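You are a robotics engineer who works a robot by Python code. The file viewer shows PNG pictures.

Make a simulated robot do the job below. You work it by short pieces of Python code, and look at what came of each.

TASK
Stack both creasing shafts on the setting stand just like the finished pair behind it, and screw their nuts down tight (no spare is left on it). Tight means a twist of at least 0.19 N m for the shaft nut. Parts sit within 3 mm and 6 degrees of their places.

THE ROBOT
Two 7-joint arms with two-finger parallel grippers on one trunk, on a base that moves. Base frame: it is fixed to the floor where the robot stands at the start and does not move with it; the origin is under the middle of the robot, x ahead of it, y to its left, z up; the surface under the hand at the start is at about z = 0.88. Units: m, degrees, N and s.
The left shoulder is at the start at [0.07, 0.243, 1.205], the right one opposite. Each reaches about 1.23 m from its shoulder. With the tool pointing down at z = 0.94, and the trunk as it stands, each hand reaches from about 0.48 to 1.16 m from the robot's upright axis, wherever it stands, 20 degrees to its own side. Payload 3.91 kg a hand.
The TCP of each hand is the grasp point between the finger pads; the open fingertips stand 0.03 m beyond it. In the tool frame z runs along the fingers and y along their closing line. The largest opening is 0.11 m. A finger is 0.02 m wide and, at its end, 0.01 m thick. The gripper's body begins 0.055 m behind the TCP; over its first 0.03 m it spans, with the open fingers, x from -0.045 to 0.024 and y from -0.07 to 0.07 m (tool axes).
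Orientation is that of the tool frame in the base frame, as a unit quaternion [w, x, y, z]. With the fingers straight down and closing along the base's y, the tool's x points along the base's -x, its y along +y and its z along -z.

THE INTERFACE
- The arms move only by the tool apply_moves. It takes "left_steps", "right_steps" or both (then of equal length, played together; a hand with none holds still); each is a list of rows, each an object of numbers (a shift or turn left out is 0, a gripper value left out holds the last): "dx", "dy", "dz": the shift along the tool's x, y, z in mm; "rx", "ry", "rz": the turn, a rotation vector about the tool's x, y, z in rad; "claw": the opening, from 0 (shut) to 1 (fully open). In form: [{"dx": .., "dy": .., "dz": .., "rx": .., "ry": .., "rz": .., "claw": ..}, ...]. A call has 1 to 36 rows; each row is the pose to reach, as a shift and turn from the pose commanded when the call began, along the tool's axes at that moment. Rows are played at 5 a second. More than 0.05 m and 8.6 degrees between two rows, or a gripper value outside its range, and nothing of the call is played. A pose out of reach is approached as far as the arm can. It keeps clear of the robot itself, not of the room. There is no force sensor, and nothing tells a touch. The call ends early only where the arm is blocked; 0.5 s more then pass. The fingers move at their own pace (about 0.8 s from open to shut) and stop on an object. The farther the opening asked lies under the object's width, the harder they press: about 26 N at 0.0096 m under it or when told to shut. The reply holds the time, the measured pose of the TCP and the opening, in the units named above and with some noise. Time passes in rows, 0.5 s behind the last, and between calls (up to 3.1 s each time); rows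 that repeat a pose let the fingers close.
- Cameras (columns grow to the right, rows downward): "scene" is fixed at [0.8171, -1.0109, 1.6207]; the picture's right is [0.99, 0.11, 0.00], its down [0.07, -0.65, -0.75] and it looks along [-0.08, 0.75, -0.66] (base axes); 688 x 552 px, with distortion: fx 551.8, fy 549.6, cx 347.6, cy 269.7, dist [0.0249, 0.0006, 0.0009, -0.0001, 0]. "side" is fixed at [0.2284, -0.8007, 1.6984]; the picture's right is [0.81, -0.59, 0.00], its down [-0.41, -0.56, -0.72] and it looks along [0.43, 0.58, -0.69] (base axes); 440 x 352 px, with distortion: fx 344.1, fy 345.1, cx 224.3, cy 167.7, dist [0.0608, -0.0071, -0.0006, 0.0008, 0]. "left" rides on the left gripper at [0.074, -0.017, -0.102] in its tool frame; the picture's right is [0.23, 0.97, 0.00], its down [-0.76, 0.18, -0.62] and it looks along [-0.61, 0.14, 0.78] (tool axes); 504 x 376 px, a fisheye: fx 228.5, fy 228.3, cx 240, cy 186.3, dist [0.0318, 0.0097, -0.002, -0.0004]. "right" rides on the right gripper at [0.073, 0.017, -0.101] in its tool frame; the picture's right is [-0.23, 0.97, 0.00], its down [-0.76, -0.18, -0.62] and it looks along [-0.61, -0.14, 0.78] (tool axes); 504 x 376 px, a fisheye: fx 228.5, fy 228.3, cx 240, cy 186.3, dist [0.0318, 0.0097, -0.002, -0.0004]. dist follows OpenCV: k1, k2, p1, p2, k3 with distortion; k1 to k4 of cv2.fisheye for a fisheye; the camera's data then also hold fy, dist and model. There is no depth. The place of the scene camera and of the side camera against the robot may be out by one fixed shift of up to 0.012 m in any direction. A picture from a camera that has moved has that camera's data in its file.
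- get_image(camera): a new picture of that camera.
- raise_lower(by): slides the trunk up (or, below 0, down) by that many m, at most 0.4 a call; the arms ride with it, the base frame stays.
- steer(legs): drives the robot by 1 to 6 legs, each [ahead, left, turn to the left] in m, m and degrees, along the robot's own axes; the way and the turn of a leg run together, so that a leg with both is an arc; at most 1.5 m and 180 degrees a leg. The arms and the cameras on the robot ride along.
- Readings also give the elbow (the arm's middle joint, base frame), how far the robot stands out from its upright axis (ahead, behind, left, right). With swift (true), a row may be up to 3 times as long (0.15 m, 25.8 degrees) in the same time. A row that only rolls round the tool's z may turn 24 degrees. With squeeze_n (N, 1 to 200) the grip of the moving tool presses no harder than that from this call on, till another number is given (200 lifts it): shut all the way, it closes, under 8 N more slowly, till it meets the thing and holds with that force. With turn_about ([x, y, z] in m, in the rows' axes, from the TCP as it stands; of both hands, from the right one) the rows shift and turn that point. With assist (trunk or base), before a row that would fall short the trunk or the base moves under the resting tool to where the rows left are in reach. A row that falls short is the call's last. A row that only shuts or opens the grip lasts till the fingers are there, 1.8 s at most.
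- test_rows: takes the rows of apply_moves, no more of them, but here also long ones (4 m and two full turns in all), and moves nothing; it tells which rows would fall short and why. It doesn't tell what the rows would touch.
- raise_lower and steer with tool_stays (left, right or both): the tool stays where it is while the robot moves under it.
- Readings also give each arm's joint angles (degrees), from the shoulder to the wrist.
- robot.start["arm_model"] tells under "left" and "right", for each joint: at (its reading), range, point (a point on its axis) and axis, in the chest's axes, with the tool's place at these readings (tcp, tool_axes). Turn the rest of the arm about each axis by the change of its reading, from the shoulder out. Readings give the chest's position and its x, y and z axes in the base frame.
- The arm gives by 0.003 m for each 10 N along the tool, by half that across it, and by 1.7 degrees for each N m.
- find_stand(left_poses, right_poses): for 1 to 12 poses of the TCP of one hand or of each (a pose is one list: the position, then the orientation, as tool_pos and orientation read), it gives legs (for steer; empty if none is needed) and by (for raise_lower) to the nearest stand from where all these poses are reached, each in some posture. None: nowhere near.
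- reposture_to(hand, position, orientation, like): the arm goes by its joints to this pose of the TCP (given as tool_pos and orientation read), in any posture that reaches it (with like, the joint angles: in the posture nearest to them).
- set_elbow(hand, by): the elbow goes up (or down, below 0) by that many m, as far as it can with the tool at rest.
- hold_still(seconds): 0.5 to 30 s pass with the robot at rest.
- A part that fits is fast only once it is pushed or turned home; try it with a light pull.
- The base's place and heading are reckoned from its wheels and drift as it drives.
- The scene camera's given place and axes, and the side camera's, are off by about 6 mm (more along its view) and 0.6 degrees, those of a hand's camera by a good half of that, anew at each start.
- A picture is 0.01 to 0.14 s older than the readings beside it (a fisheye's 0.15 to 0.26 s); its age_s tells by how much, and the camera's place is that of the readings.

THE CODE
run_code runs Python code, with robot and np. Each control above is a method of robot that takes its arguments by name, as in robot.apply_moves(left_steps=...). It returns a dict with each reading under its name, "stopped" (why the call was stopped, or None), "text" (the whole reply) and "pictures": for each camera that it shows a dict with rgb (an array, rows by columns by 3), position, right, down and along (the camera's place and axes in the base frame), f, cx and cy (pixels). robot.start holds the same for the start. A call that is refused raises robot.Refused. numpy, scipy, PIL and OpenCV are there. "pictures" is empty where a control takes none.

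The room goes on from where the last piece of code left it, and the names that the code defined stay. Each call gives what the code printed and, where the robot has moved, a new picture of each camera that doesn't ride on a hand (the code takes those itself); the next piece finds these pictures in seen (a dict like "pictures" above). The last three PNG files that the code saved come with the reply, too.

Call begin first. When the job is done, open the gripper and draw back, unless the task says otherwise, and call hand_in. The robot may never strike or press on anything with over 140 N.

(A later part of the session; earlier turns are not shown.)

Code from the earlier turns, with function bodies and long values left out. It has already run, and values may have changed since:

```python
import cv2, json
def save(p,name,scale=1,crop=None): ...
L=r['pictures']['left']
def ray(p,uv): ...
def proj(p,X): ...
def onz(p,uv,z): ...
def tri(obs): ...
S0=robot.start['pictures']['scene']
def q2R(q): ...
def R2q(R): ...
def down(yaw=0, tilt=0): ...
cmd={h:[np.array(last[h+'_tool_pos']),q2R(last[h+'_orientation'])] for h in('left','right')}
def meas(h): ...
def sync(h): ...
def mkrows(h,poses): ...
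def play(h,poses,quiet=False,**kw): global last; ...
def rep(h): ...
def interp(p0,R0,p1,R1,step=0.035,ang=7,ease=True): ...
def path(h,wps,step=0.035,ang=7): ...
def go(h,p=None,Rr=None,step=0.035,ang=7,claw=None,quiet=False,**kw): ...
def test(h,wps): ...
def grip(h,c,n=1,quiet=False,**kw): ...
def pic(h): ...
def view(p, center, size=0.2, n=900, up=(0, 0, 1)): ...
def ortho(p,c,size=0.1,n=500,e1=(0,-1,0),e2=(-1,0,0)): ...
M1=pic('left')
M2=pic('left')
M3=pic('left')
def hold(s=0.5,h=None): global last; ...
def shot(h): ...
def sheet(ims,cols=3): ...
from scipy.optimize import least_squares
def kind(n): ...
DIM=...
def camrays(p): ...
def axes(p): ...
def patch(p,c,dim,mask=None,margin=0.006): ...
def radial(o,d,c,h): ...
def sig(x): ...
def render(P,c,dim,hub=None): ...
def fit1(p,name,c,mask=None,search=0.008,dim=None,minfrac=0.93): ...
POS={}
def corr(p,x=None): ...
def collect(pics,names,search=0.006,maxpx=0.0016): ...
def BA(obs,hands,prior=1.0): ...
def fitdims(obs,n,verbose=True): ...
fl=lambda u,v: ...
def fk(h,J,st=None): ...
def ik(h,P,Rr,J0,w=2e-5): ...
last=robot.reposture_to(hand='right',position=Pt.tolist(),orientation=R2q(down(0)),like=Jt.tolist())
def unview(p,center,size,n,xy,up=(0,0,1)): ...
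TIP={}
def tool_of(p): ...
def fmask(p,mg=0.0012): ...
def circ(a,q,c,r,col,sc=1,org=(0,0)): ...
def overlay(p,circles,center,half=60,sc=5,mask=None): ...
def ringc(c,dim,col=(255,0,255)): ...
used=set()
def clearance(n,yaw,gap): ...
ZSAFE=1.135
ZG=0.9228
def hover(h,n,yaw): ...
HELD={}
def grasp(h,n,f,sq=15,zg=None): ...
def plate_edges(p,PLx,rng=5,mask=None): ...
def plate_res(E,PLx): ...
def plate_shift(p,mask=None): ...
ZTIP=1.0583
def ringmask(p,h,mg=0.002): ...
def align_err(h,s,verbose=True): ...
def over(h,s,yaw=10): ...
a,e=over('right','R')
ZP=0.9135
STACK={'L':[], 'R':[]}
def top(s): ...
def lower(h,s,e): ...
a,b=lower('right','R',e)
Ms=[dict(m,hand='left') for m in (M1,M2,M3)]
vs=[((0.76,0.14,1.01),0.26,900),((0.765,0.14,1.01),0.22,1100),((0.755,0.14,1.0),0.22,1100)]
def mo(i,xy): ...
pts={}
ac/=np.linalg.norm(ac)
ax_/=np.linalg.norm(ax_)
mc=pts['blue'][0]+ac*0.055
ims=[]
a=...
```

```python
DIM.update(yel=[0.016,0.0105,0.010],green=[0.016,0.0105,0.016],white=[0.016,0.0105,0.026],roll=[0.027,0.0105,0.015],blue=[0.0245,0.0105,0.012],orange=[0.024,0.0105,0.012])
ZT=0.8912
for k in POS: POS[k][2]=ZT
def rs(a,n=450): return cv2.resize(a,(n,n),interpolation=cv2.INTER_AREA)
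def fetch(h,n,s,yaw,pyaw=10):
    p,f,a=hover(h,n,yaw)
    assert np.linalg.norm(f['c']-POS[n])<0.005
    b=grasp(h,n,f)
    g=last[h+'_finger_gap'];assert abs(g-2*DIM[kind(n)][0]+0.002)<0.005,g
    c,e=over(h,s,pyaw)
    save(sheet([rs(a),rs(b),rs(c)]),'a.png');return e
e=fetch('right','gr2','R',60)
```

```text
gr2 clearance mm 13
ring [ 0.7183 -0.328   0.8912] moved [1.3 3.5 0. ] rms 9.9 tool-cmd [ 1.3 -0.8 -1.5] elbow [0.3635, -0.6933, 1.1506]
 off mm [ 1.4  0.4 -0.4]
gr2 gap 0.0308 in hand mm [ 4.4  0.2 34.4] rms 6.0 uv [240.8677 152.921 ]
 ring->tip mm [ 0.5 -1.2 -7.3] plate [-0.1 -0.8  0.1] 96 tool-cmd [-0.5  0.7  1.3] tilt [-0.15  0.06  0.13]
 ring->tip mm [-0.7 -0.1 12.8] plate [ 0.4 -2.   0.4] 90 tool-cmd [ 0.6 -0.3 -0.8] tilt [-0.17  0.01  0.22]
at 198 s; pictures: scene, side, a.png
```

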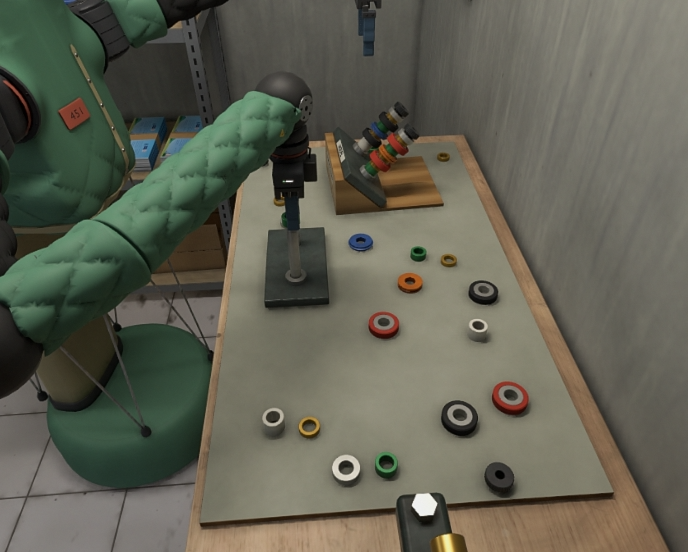

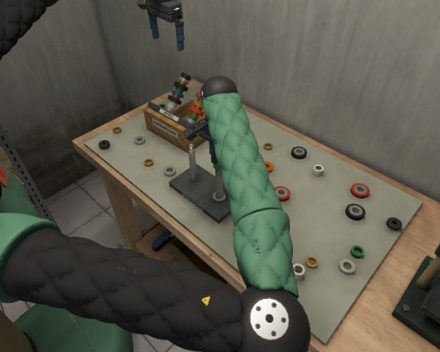

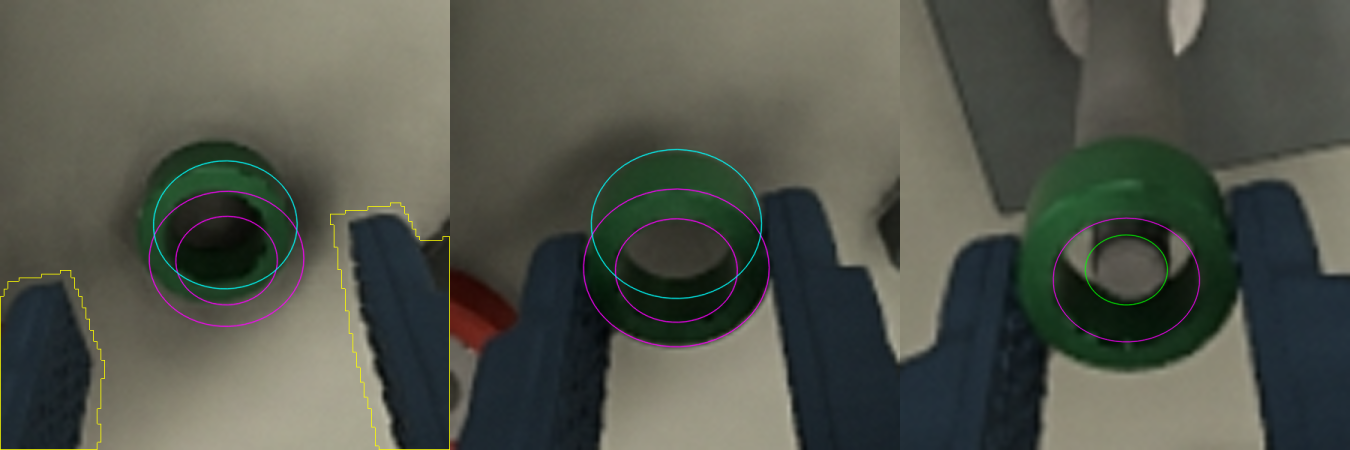

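```python
HELD['right']=('gr2',np.array([0.0050,0.0002,0.0333]),None)
p,c,tip,e=align_err('right','R')
a,b=lower('right','R',e);save(sheet([rs(a),rs(b)],2),'a.png')
def render0(P,c,dim,hub=None):
    Ro,Ri,h=dim[:3]
    rt,rb,rm,pt,pb=radial(P['o'],P['d'],np.asarray(c),h);w=P['px']*1.2
    sil=sig((Ro-rm)/w);topo=sig((Ro-rt)/w);topi=sig((Ri-rt)/w);fl=sig((Ri-np.maximum(rt,rb))/w)
    bg=1-sil;u,v=(pt/Ro).T
    B=[topo-topi,sil-topo,topi-fl,fl,bg,bg*u,bg*v]
    if hub: B.append(sig((hub-rt)/w)-topi)
    B=np.stack(B,1);I=P['F']
    return np.square(B@np.linalg.solve(B.T@B+1e-2*np.eye(B.shape[1]),B.T@I)-I).mean()
def fit1(p,name,c,mask=None,search=0.008,dim=None,minfrac=0.93):
    dim=dim or DIM[kind(name)];hub=0.0188 if kind(name)=='roll' else None
    c=np.array(c,float)
    P=patch(p,c,dim,mask,0.004+search)
    if P is None or len(P['I'])<60: return None
    I=P['I']+8;lum=I.mean(1,keepdims=True);P['F']=np.hstack([np.log(lum)*60,I/lum*150])
    g=np.arange(-search,search+1e-6,0.001)
    best=min((render0(P,c+[a,b,0],dim,hub),a,b) for a in g for b in g)
    c=c+[best[1],best[2],0];c0=c.copy()
    for it in range(2):
        P=patch(p,c,dim,mask,0.005)
        if P is None or len(P['I'])<60: return None
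        r=least_squares(lambda x:(render(P,c+[x[0]*1e-3,x[1]*1e-3,0],dim,hub)-P['I']).ravel(),[0.01,0.01],max_nfev=15)
        c=c+[r.x[0]*1e-3,r.x[1]*1e-3,0]
    if np.linalg.norm(c-c0)>0.0018: print(' (fine fit ran off %.1f mm; coarse kept)'%(np.linalg.norm(c-c0)*1e3));c=c0
    if P['frac']<minfrac or P['edge']>4: return None
    return dict(c=c,rms=np.sqrt(np.mean(r.fun**2)),uv=proj(p,c+[0,0,dim[2]/2]),px=P['px'],P=P)
def grasp(h,n,f,sq=15,zg=None):
    dim=DIM[kind(n)];zg=zg or ZG
    tgt=np.r_[f['c'][:2],zg]
    go(h,tgt+[0,0,0.0003],step=0.015,quiet=True)
    for it in range(3):
        p=shot(h);T,Rm=tool_of(p);f2=fit1(corr(p),n,f['c'],fmask(p),0.004,minfrac=0.5)
        Tz=(T[2]+p['tcp'][2]+cmd[h][0][2])/3
        e=np.r_[f2['c'][:2]-T[:2],zg-Tz];print(' off mm',np.round(e*1e3,1))
        if it==2 or(np.linalg.norm(e[:2])<0.002 and abs(e[2])<0.001): break
        go(h,cmd[h][0]+e*0.8,quiet=True)
    grip(h,0,2,quiet=True,squeeze_n=sq)
    p0=shot(h);T0,R0=tool_of(p0);zs=np.array([T[2],p['tcp'][2],T0[2],p0['tcp'][2],cmd[h][0][2]])-ZT;zt=zs.mean()
    go(h,cmd[h][0]+[0,0,0.035],step=0.015,quiet=True)
    p=shot(h);T,Rm=tool_of(p);mk=fmask(p,0.0006)
    f3=fit1(corr(p),n,T+Rm.apply([0,0,zt]),mk,0.006,minfrac=0.4)
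    inh=Rm.inv().apply(f3['c']-T);HELD[h]=(n,inh,f3['uv']);used.add(n);HP[n]=(p,f3)
    print(n,'gap',p['gap'],'in hand mm',np.round(inh*1e3,1),'zs',np.round(zs*1e3,1),'rms %.1f'%f3['rms'])
    return overlay(p,ringc(f3['c'],dim),f3['c'])
HP={}
```

```text
ring->tip mm [-0.1  0.  11.7] plate [ 0.4 -2.   0.4] 89 tool-cmd [ 0.6 -0.3 -0.8] tilt [-0.18  0.01  0.22]
 z 1.0556 tool-cmd [-0.1 -0.1  0.2] read-cmd [1.1 1.8 0.6] gap 0.0308
 z 1.0103 tool-cmd [ 0.2  1.  -0.7] read-cmd [0.4 1.7 0.8] gap 0.0308
at 207 s; pictures: scene, side, a.png
```

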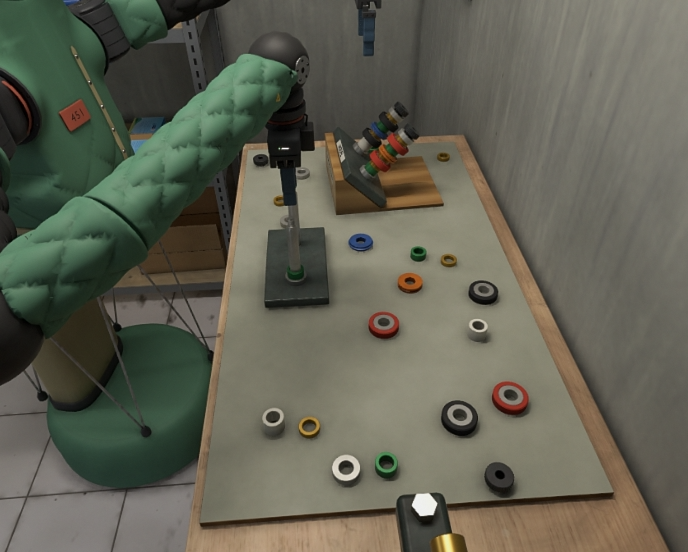

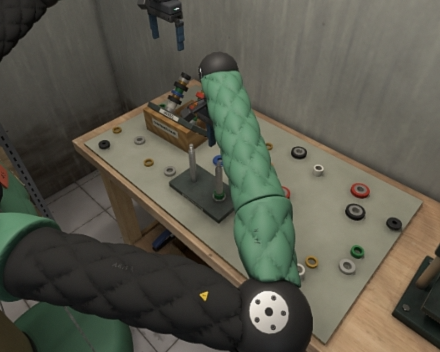

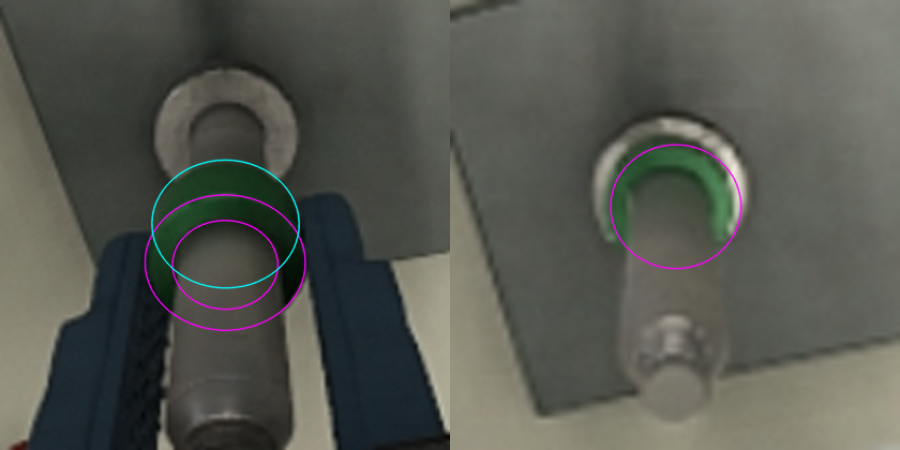

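```python
print([(y,round(clearance('y5',y,0.052)*1e3)) for y in range(-60,91,15)])
e=fetch('right','y5','R',10)
```

```text
[(-60, 0), (-45, 10), (-30, 19), (-15, 26), (0, 33), (15, 26), (30, 19), (45, 11), (60, 0), (75, -7), (90, -6)]
y5 clearance mm 29
ring [ 0.7012 -0.5544  0.8912] moved [-0.4  0.9  0. ] rms 9.6 tool-cmd [ 0.5 -0.1  1.5] elbow [0.2349, -0.7583, 1.1679]
 off mm [-0.1  0.4 -1. ]
y5 gap 0.0305 in hand mm [ 0.2  0.4 32.7] zs [32.6 33.3 32.4 33.4 31.9] rms 7.8
 ring->tip mm [-1.2 -1.1 -7.1] plate [ 0.8 -1.6  0.3] 89 tool-cmd [ 2.  -0.2  1.1] tilt [0.08 0.19 0.17]
 ring->tip mm [-0.   0.  10.1] plate [ 0.7 -1.8  0.2] 82 tool-cmd [ 1.6 -0.5 -0.1] tilt [0.01 0.1  0.04]
at 227 s; pictures: scene, side, a.png
```

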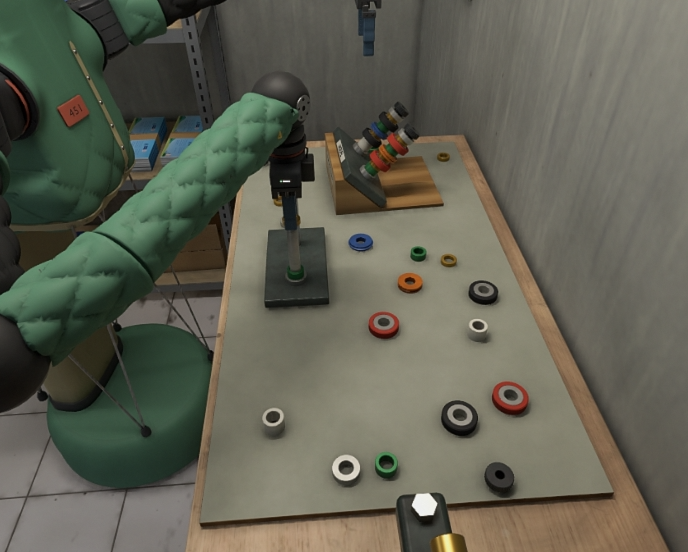

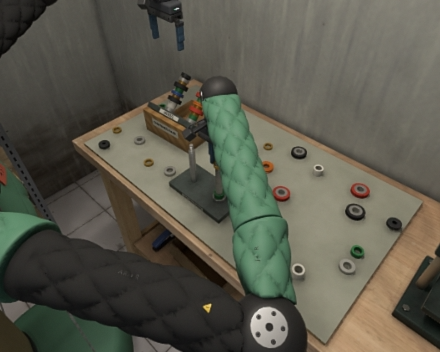

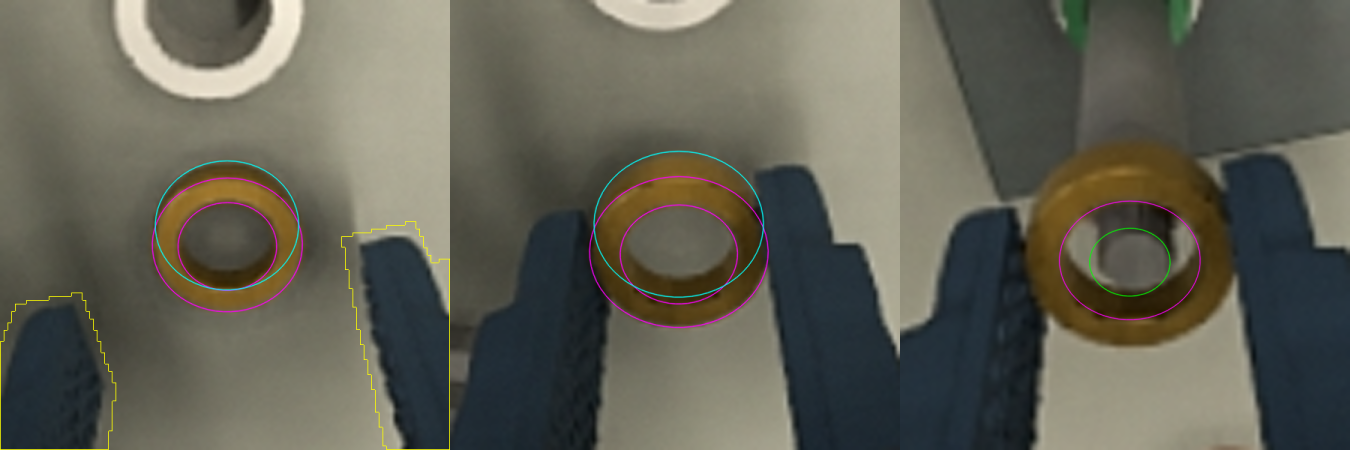

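```python
def align_err(h,s,verbose=True):
    n,inh,_=HELD[h];p=shot(h);T,Rm=tool_of(p);c=T+Rm.apply(inh)
    x,k,N=plate_shift(p,fmask(p)|ringmask(p,h))
    if abs(x[:2]).max()>3.5 or abs(x[2])>0.8 or k<25: print('PLATE?',x,k,N);raise RuntimeError('stand moved or not seen')
    tip=np.r_[TIP[s][:2]+0.55e-3*x[:2],ZTIP]
    e=tip-c
    if verbose: print(' ring->tip mm',np.round(e*1e3,1),'plate',np.round(x,1),k,'tool-cmd',np.round((T-cmd[h][0])*1e3,1))
    return p,c,tip,e
def put(h,s,e):
    a,b=lower(h,s,e);save(sheet([rs(a),rs(b)],2),'b.png')
put('right','R',e+[0,0.0005,0])
e=fetch('right','red1','R',10)
```

```text
z 1.0550 tool-cmd [ 1.1  0.  -1.5] read-cmd [ 0.6  1.  -0.1] gap 0.0291
 z 1.0103 tool-cmd [ 0.7  1.1 -0.1] read-cmd [-0.   0.6 -1.4] gap 0.0291
red1 clearance mm 52
ring [ 0.7988 -0.3369  0.8912] moved [-0.2 -1.2  0. ] rms 9.3 tool-cmd [ 0.2 -1.1 -1.8] elbow [0.4092, -0.6605, 1.136]
 off mm [ 0.2  0.9 -0.2]
red1 gap 0.0526 in hand mm [-0.5  0.3 32.1] zs [30.9 32.5 33.  32.3 31.9] rms 10.9
 ring->tip mm [-1.1  0.3 -5.2] plate [ 0.8 -1.9  0.2] 84 tool-cmd [ 1.6 -1.3 -0.8]
 ring->tip mm [ 0.4 -0.2 13.2] plate [ 0.5 -2.   0.3] 69 tool-cmd [ 0.8 -1.1 -1.2]
at 252 s; pictures: scene, side, b.png, a.png
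```

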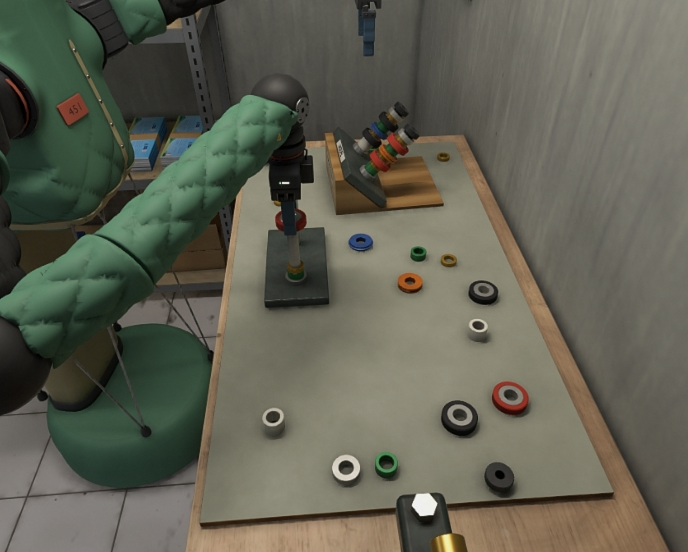

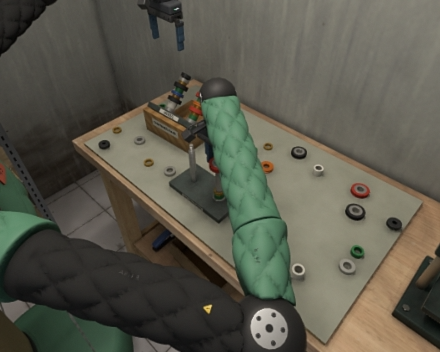

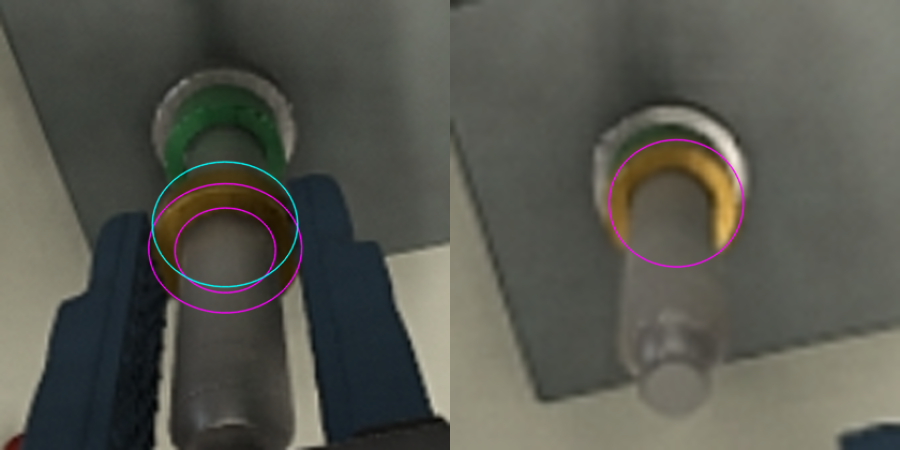

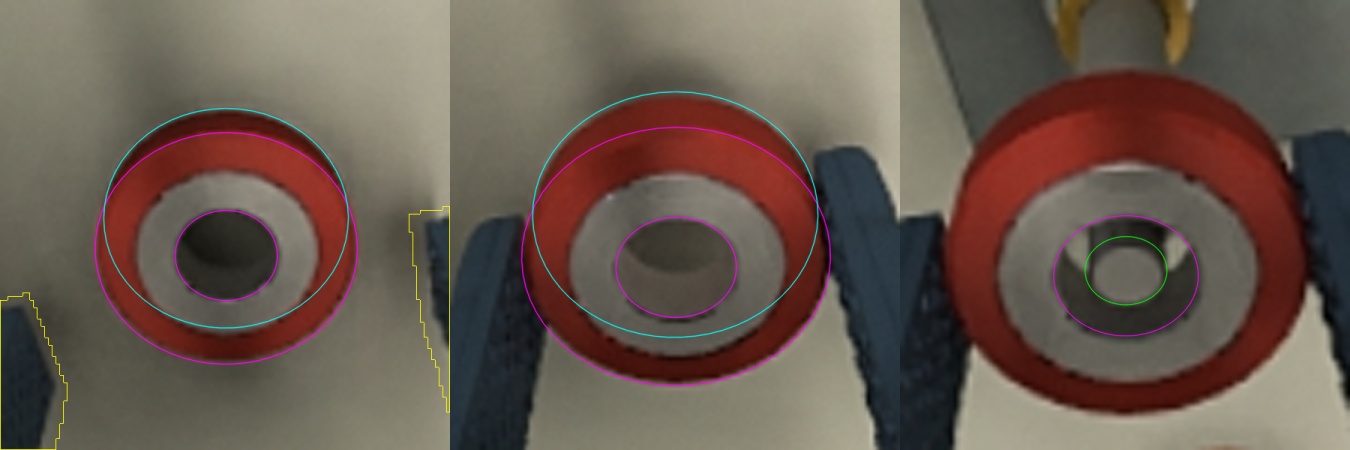

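```python
DIM['roll'][2]=0.016
put('right','R',e)
OBS={'tipL':(np.r_[TIP['L'][:2],1.05],0.02),'tipR':(np.r_[TIP['R'][:2],1.05],0.02),'mL':(np.array([0.802,0.203,1.06]),0.025),'mR':(np.array([0.833,0.098,1.06]),0.025),'mL2':(np.array([0.773,0.194,1.03]),0.03),'mR2':(np.array([0.804,0.088,1.03]),0.03),'press':(np.array([0.861,-0.752,1.07]),0.04),'pr2':(np.array([0.88,-0.85,1.07]),0.04),'wood1':(np.array([0.68,0.04,0.98]),0.02),'wood2':(np.array([0.655,0.14,0.98]),0.02),'wood3':(np.array([0.63,0.24,0.98]),0.02)}
def segd(a,b,c):
    t=np.clip((c-a)@(b-a)/((b-a)@(b-a)),0,1);return np.linalg.norm(a+t*(b-a)-c)
def armclear(h,dz=0):
    pts,_=fk(h,last[h+'_joint angles']);sh=pts[1];el=np.array(last[h+'_elbow'])+[0,0,0.4*dz];wr=np.array(last[h+'_tool_pos'])+[0,0,0.19+dz]
    o=[(min(segd(el,wr,c)-0.058,segd(sh,el,c)-0.065)-r,k) for k,(c,r) in OBS.items()]
    if h=='left': o.append((segd(sh[:2],el[:2],np.array([0.158,0.619]))-0.09,'post'))
    d,k=min(o);return round(d*1e3),k
def hover(h,n,yaw):
    global last
    dim=DIM[kind(n)];gap=2*dim[0]+0.02
    cl=clearance(n,yaw,gap);assert cl>0.008,cl
    p0=cmd[h][0]
    if p0[2]<ZSAFE-0.002: go(h,(p0[0],p0[1],ZSAFE),quiet=True)
    go(h,np.r_[POS[n][:2],ZSAFE],down(yaw),claw=gap/0.11,quiet=True)
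    for z in (1.03,ZG+0.035):
        for i in range(3):
            c=armclear(h,ZG-cmd[h][0][2])
            if c[0]>=25: break
            print(' arm clearance',c,'-> elbow up');last=robot.set_elbow(hand=h,by=0.07)
        assert c[0]>=20,c
        go(h,np.r_[POS[n][:2],z],quiet=True)
    p=shot(h);mk=fmask(p);f=fit1(corr(p),n,POS[n],mk,0.007,minfrac=0.6)
    T,Rm=tool_of(p);c=armclear(h,ZG-cmd[h][0][2]);assert c[0]>=12,c
    print(n,f['c'],'moved',np.round((f['c']-POS[n])*1e3,1),'rms %.1f'%f['rms'],'finger room %.0f'%(cl*1e3),'arm room',c,'elbow',last[h+'_elbow'])
    return p,f,overlay(p,ringc(f['c'],dim),f['c'],mask=mk)
print([(y,round(clearance('y4',y,0.052)*1e3)) for y in range(-60,91,15)])
e=fetch('right','y4','R',0)
```

```text
z 1.0544 tool-cmd [ 1.5 -0.3 -1. ] read-cmd [ 0.3  0.8 -0.4] gap 0.0526
 z 1.0103 tool-cmd [ 0.6 -1.1 -0.2] read-cmd [ 0.3 -1.3  0.2] gap 0.0522
[(-60, 13), (-45, 23), (-30, 31), (-15, 38), (0, 36), (15, 29), (30, 20), (45, 10), (60, 2), (75, 2), (90, 2)]
y4 [ 0.9201 -0.1405  0.8912] moved [0.6 0.6 0. ] rms 6.7 finger room 36 arm room (66, 'tipR') elbow [0.5466, -0.4921, 1.1444]
 off mm [-1.5 -0.1  0.6]
y4 gap 0.0293 in hand mm [ 1.3  0.5 30.8] zs [30.8 30.3 30.6 30.3 31.9] rms 8.8
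 ring->tip mm [-0.4  2.2 -6.3] plate [ 1.2 -2.2  0.2] 95 tool-cmd [ 1.  -3.3  0.3]
 ring->tip mm [-0.6 -1.9 10. ] plate [ 1.2 -2.   0.2] 92 tool-cmd [ 1.5 -0.8  0. ]
at 281 s; pictures: scene, side, b.png, a.png
```

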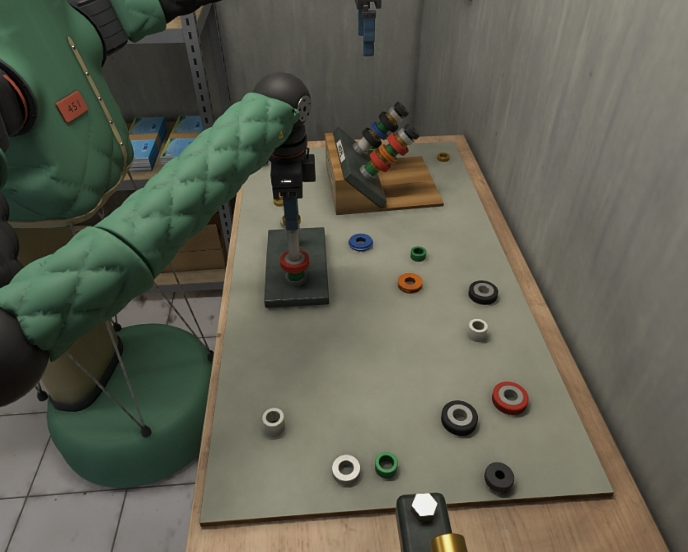

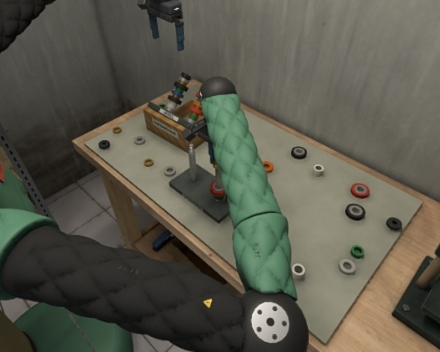

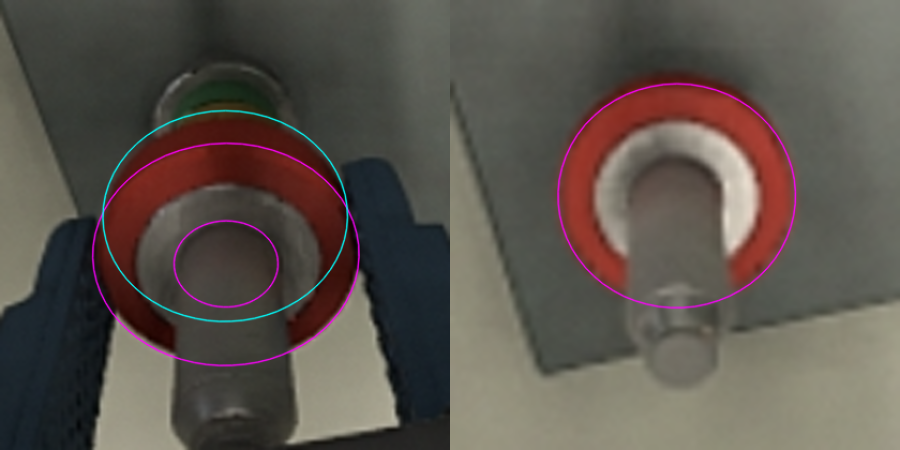

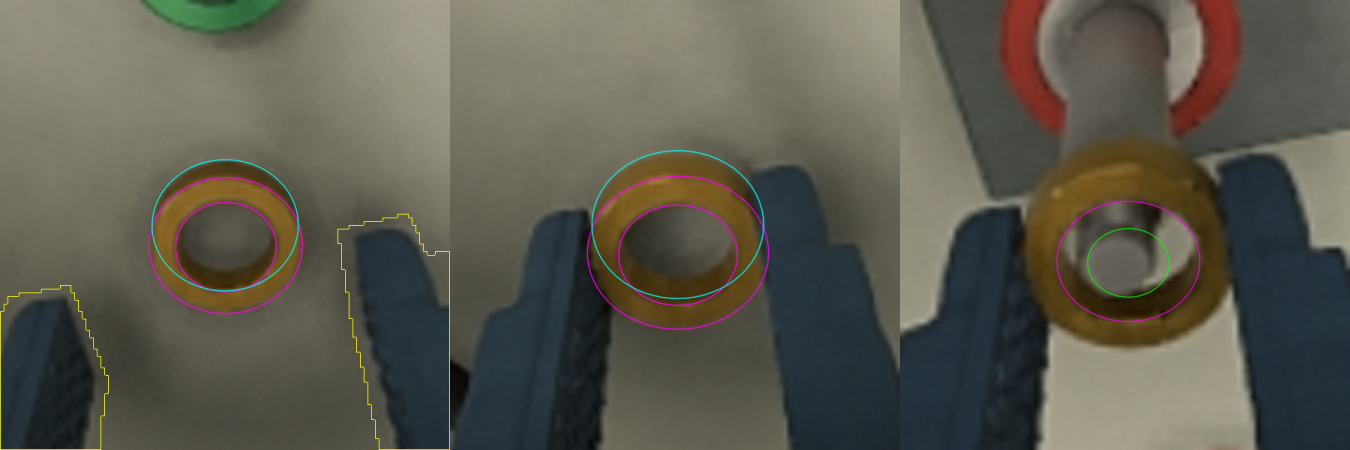

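```python
def put(h,s,e):
    for i in range(2):
        if np.linalg.norm(e[:2])<0.0012: break
        go(h,cmd[h][0]+np.r_[e[:2]*0.7,-0.001],quiet=True);p,c,tip,e=align_err(h,s)
    a,b=lower(h,s,e);save(sheet([rs(a),rs(b)],2),'b.png')
put('right','R',e)
e=fetch('right','orange','R',25)
```

```text
ring->tip mm [-0.4 -0.9 11.6] plate [ 0.  -0.5  0.4] 84 tool-cmd [ 1.1  0.3 -0.6]
 z 1.0531 tool-cmd [2.  0.6 0.8] read-cmd [-0.4  1.1  0.8] gap 0.0293
 z 1.0103 tool-cmd [ 2.  -1.4 -0.5] read-cmd [0.3 0.1 0.7] gap 0.0293
orange [ 0.8433 -0.219   0.8912] moved [ 0.3 -0.9  0. ] rms 11.0 finger room 30 arm room (72, 'tipR') elbow [0.4892, -0.5829, 1.135]
 off mm [-1.8  0.6  0.3]
orange gap 0.0442 in hand mm [ 1.7  0.6 31.2] zs [30.7 31.2 31.1 31.1 31.9] rms 11.2
 ring->tip mm [ 0.8 -0.1 -4.5] plate [-0.2 -1.9  0.4] 62 tool-cmd [-0.8 -0.9 -1.5]
 ring->tip mm [-0.3  0.1 10.6] plate [ 0.7 -1.3  0.3] 88 tool-cmd [ 0.1 -0.6  1.4]
at 309 s; pictures: scene, side, b.png, a.png
```

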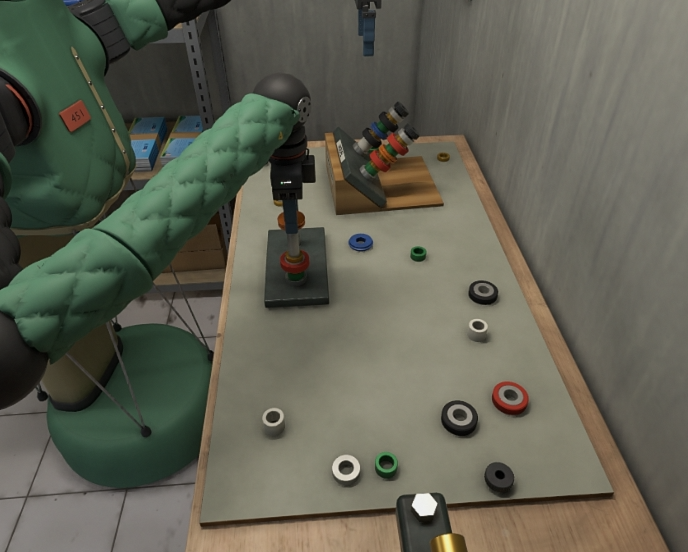

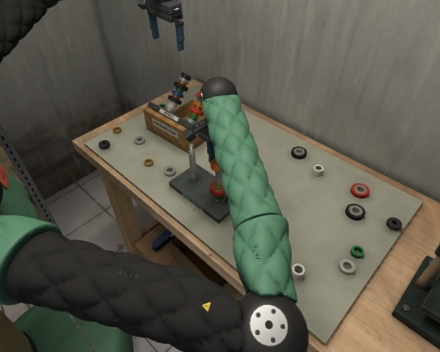

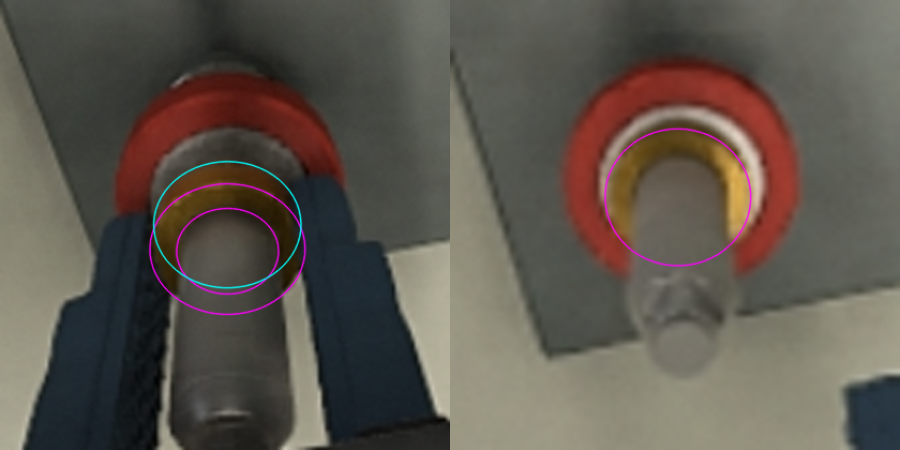

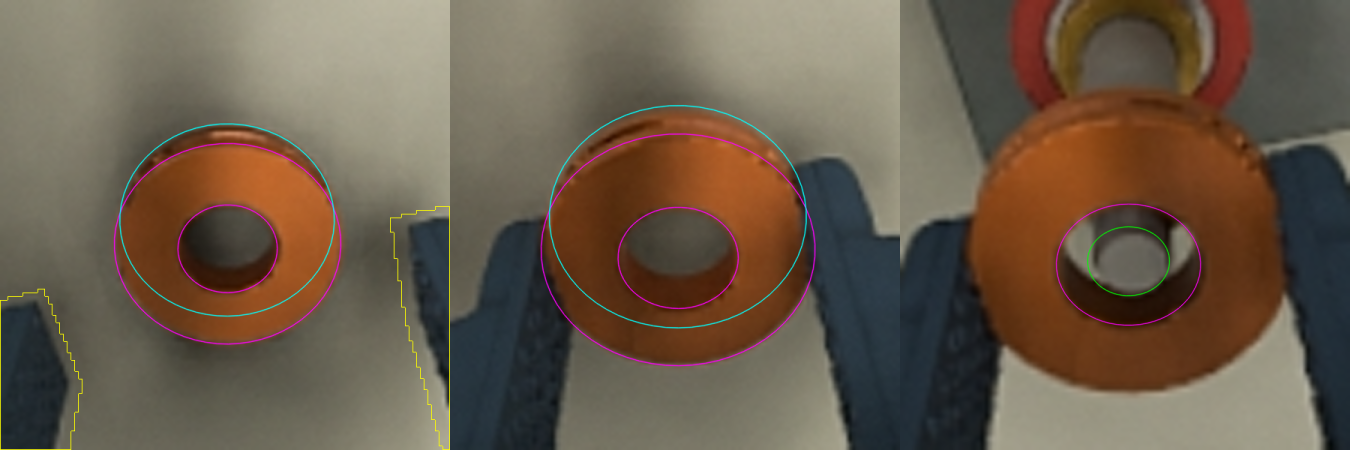

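```python
put('right','R',e)
print([(y,round(clearance('gr3',y,0.052)*1e3)) for y in range(-60,91,15)])
e=fetch('right','gr3','R',10)
```

```text
z 1.0535 tool-cmd [ 0.7 -0.6  0. ] read-cmd [-1.   0.4  1.4] gap 0.0442
 z 1.0117 tool-cmd [ 0.9 -0.3  0.5] read-cmd [-0.1  0.6  0.4] gap 0.0442
[(-60, -8), (-45, 0), (-30, 11), (-15, 19), (0, 26), (15, 30), (30, 23), (45, 16), (60, 6), (75, -4), (90, -8)]
gr3 [ 0.8205 -0.605   0.8912] moved [ 1.1 -1.3  0. ] rms 10.4 finger room 31 arm room (61, 'press') elbow [0.3233, -0.7186, 1.1534]
 off mm [-1.7  1.2  0.2]
 off mm [ 0.   0.3 -0.3]
gr3 gap 0.0311 in hand mm [ 0.4  0.3 31.8] zs [32.  31.5 31.9 31.8 32.1] rms 7.7
 ring->tip mm [-1.5 -0.6 -5.4] plate [ 1.1 -2.3  0.2] 95 tool-cmd [ 2.2 -0.6 -0.6]
 ring->tip mm [ 0.7 -0.6 13.5] plate [ 0.3 -0.7  0.5] 73 tool-cmd [ 0.8  0.7 -1.5]
at 338 s; pictures: scene, side, b.png, a.png
```

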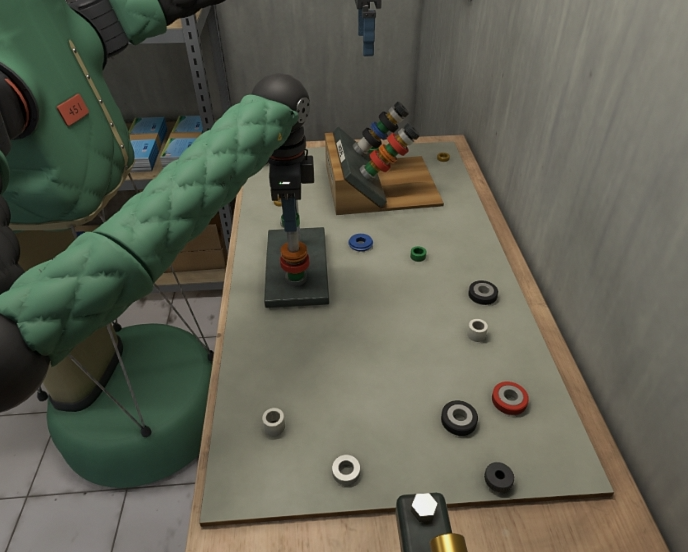

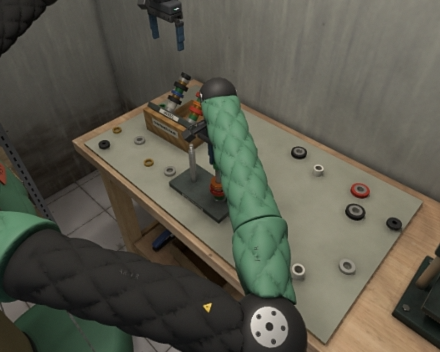

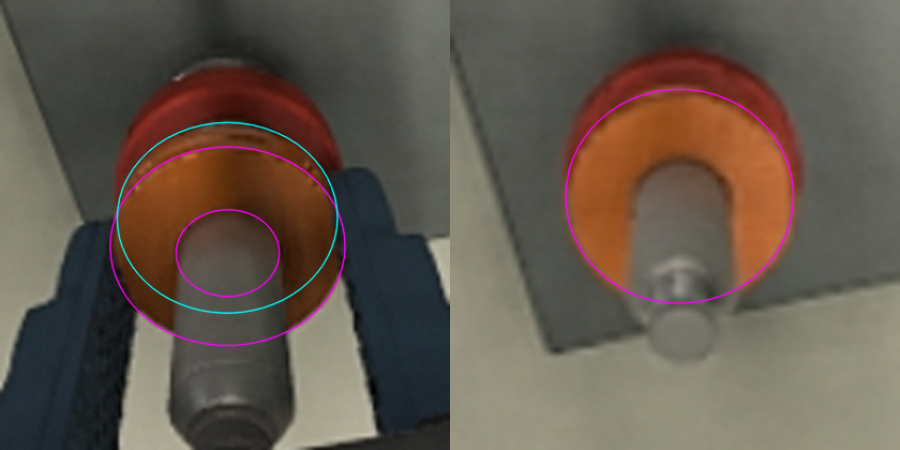

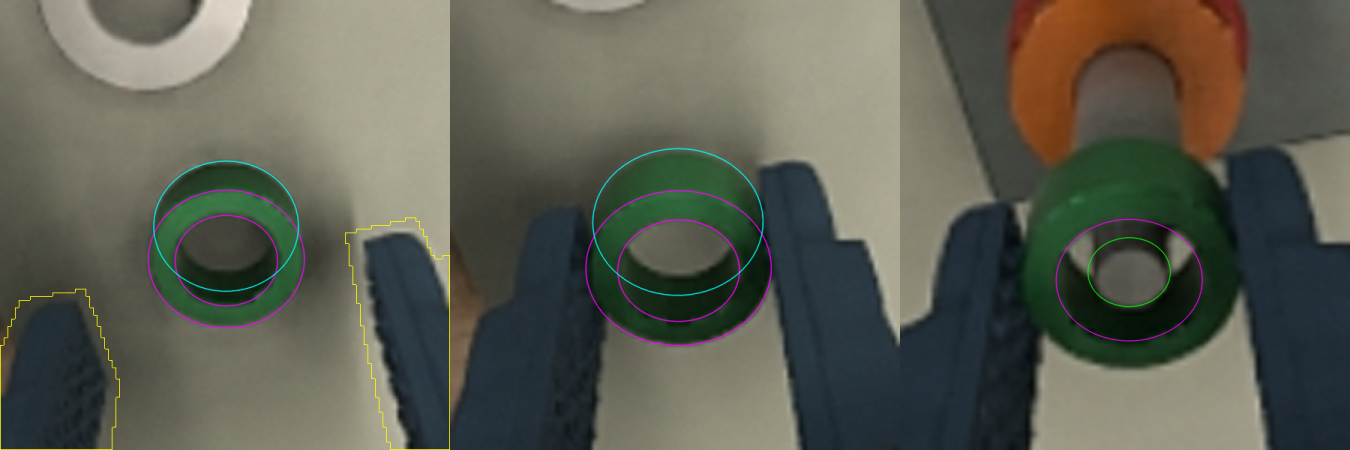

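```python
put('right','R',e)
print([(y,round(clearance('red2',y,0.074)*1e3)) for y in range(-60,91,15)])
POS['blk2'][:2]=[0.9265,-0.5165];POS['red2'][:2]=[1.0035,-0.471]
e=fetch('right','red2','R',15)
```

```text
z 1.0541 tool-cmd [1.2 0.8 0.8] read-cmd [0.4 1.  1. ] gap 0.0311
 z 1.0243 tool-cmd [-0.2 -0.4 -0. ] read-cmd [0.5 1.6 0.1] gap 0.0311
[(-60, 5), (-45, 4), (-30, 10), (-15, 21), (0, 35), (15, 45), (30, 55), (45, 49), (60, 39), (75, 26), (90, 13)]
red2 [ 1.0049 -0.4695  0.8912] moved [1.4 1.5 0. ] rms 13.8 finger room 49 arm room (156, 'press') elbow [0.4979, -0.5676, 1.1453]
 off mm [-1.6 -1.7 -0.1]
 off mm [ 0.1 -0.4 -0.5]
red2 gap 0.0519 in hand mm [ 0.   0.4 31.9] zs [32.  32.4 31.6 31.6 31.8] rms 13.1
 ring->tip mm [-3.1  0.5 -6.6] plate [ 0.2 -1.4  0.3] 79 tool-cmd [ 3.3 -1.3  0.6]
 ring->tip mm [ 3.  -0.9 12.1] plate [ 0.  -1.1  0.2] 70 tool-cmd [-0.5 -0.1 -0.1]
at 369 s; pictures: scene, side, b.png, a.png
```

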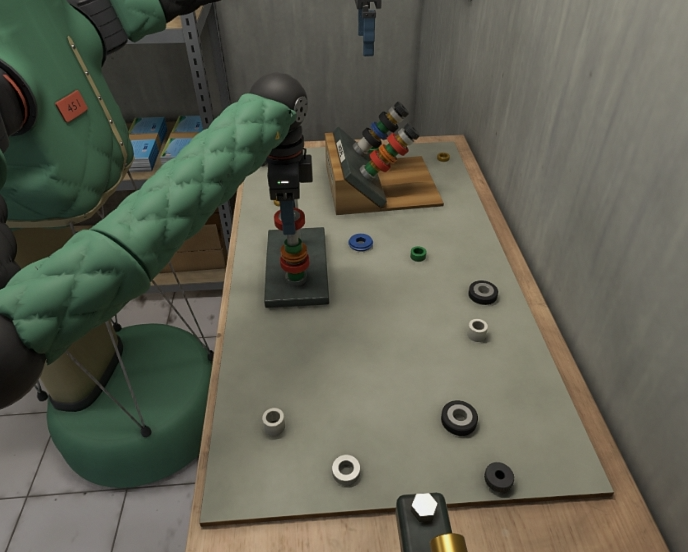

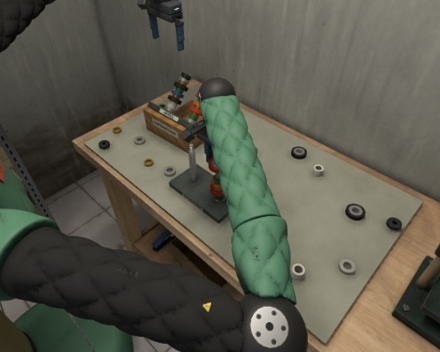

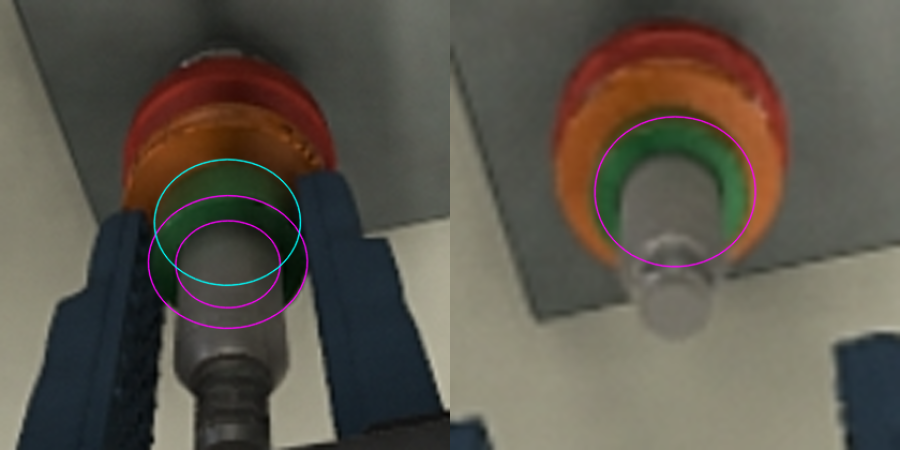

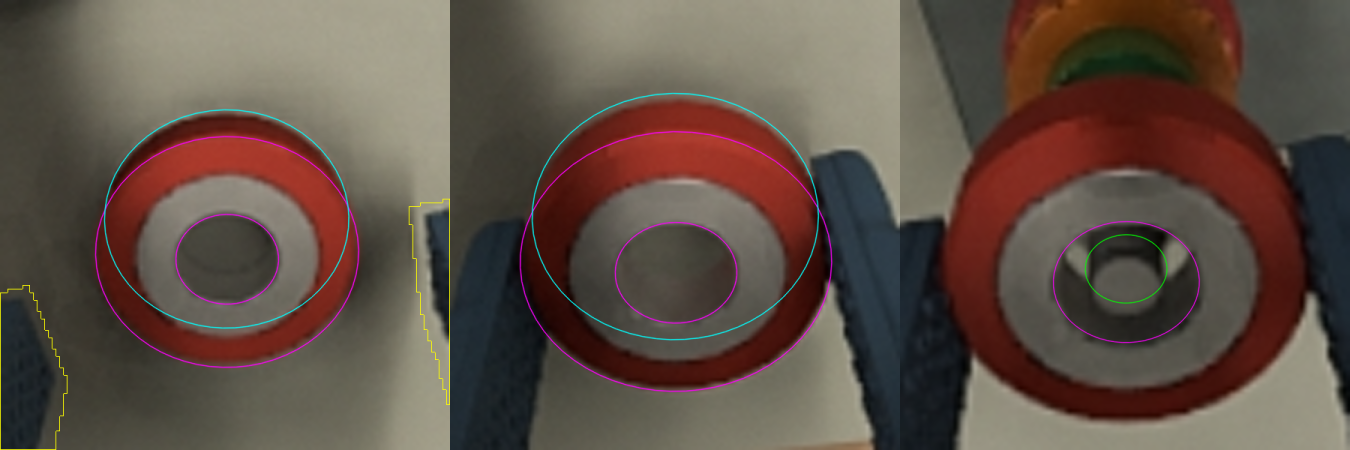

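```python
def over(h,s,yaw=10):
    n,inh,_=HELD[h];p0=cmd[h][0]
    go(h,(p0[0],p0[1],ZSAFE),quiet=True)
    tg=np.r_[TIP[s][:2],ZTIP+0.006]-down(yaw).apply(inh)
    go(h,np.r_[tg[:2],ZSAFE],down(yaw),quiet=True);go(h,tg,step=0.02,quiet=True)
    p,c,tip,e=align_err(h,s)
    assert np.linalg.norm(e[:2])<0.005
    dim=DIM[kind(n)];dz=min(dim[2],0.012)
    go(h,cmd[h][0]+np.r_[e[:2]*0.35,-0.006-dz],step=0.008,quiet=True)
    p,c,tip,e=align_err(h,s)
    return overlay(p,[(c+[0,0,dim[2]],0.0105,(255,0,255)),(np.r_[c[:2],ZTIP],0.006,(0,255,0))],c,half=50,sc=7),e
put('right','R',e)
go('right',(0.75,-0.50,1.16),down(10))
# left hand: look at the far corner from above
go('left',(0.86,0.27,1.20),down(10));print(last['left_elbow'])
p=shot('left');q=corr(p);save(p,'a.png',2)
for n in ('y3','gr4'):
    f=fit1(q,n,POS[n],fmask(p),0.012,minfrac=0.5);print(n,POS[n],f and f['c'])
    if f: POS[n]=f['c']
```

```text
ring->tip mm [ 0.7 -0.5 10.7] plate [ 2.2 -1.4  0.2] 84 tool-cmd [ 0.9 -0.   2.3]
 z 1.0542 tool-cmd [ 1.3 -0.2  0.4] read-cmd [-0.5  1.4  0.8] gap 0.0519
 z 1.0404 tool-cmd [1.6 1.5 0.7] read-cmd [-0.2 -0.1  0.9] gap 0.0519
right t 380.0 pos [ 0.7496 -0.5012  1.1597] err mm [-0.4 -1.2 -0.3] rot err [ 0.01 -0.11 -0.02] gap 0.0655 J [87.1, 67.0, -70.9, 99.6, 91.3, -105.9, 22.7]
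left t 381.9 pos [0.8609 0.2721 1.1991] err mm [ 0.9  2.1 -0.9] rot err [0.11 0.01 0.1 ] gap 0.1102 J [100.1, 44.1, -85.1, 88.2, -83.3, 101.8, -124.8]
[0.4759, 0.591, 1.288]
y3 [0.916  0.2795 0.8912] [0.9181 0.2792 0.8912]
gr4 [0.7344 0.2948 0.8912] None
at 382 s; pictures: scene, side, b.png, a.png
```

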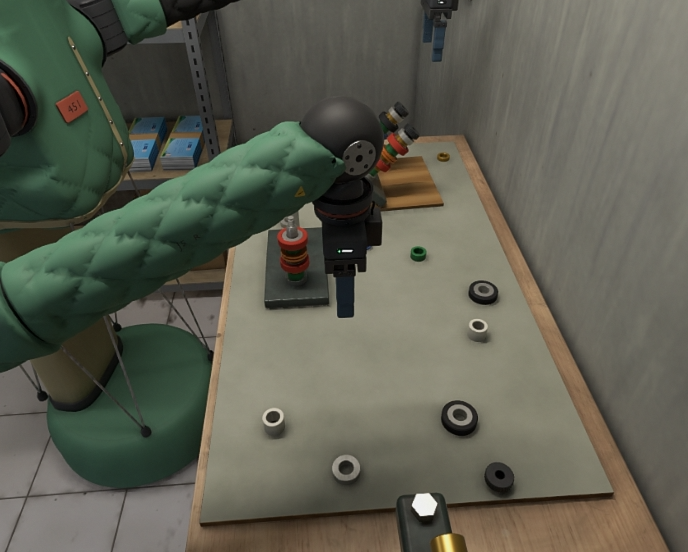

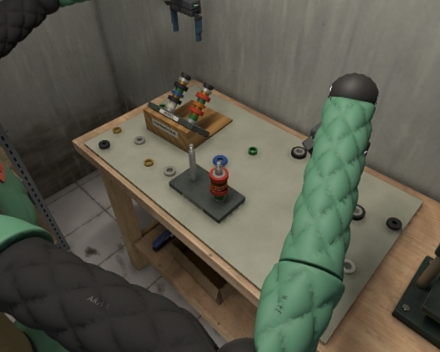

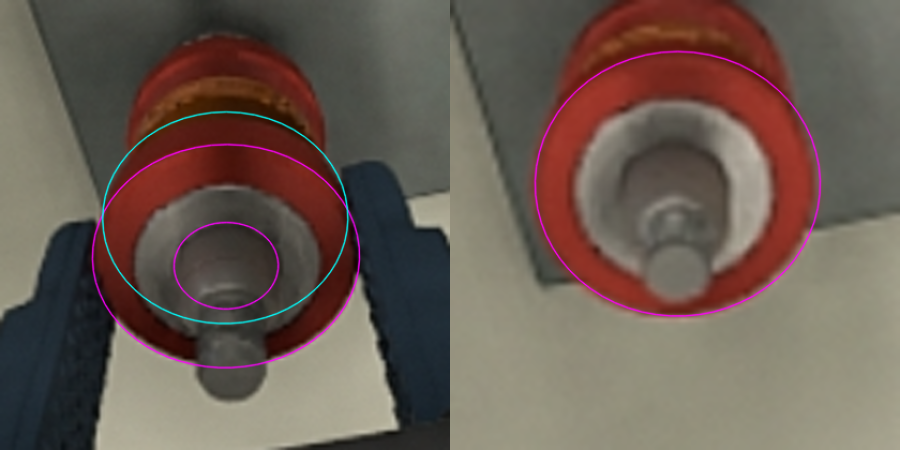

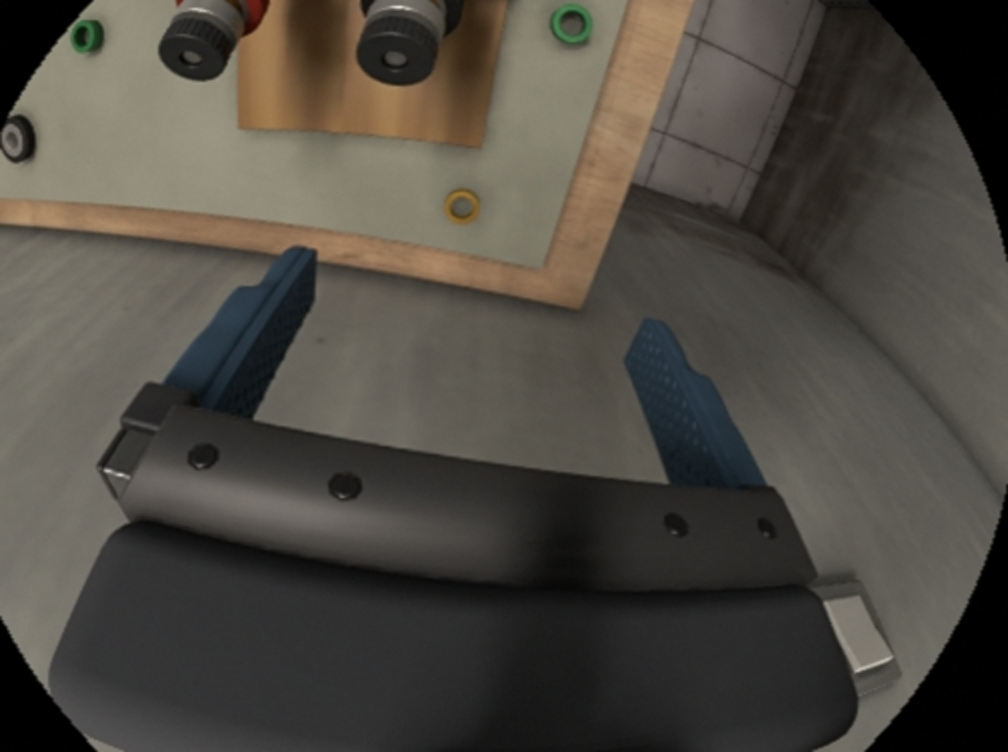

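```python
nw=np.array([np.cos(np.radians(10.5)),np.sin(np.radians(10.5)),0])
for uv,z in [((635/2,187/2),0),((690/2,202/2),0),((742/2,218/2),0),((583/2,308/2),0.888),((400/2,270/2),0.888),((100/2,228/2),0.888)]:
    X=onz(q,uv,z);print(X,'beyond y3 along wall normal %.3f'%((X-POS['y3'])@nw))
print('model nuts',tri([(q,(397/2,52/2)),(corr(dict(L,hand='left')),(759/2,158/2)),(S0,(402,108))]))
# wall marks: the small dark spot
print(M2['position'])
print(tri([(q,(320/2,341/2)),(corr(Ms[1]),(410/2,394/2))]))
save(view(S0,robot.start['left_tool_pos']+np.array([0,0,0.05]),0.3,600),'a.png')
s_=robot.get_image(camera='scene')['pictures']['scene'];save(view(s_,cmd['right'][0]+[0,0,0.09],0.32,800),'b.png')
```

```text
[0.9289 0.8128 0.    ] beyond y3 along wall normal 0.108
[0.8837 0.9987 0.    ] beyond y3 along wall normal 0.097
[0.8352 1.1976 0.    ] beyond y3 along wall normal 0.086
[0.9731 0.4409 0.888 ] beyond y3 along wall normal 0.083
[1.006  0.2485 0.888 ] beyond y3 along wall normal 0.081
[ 1.0686 -0.1048  0.888 ] beyond y3 along wall normal 0.078
model nuts (array([0.8041, 0.2032, 1.0615]), [array([-0.4,  1.4]), array([-0.6,  1.3]), array([-1.5, -0.1])])
[0.6457 0.1139 1.1767]
(array([1.0256, 0.2027, 1.0109]), [array([-0.5,  0.1]), array([ 0.4, -0.1])])
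at 382 s; pictures: a.png, b.png
```

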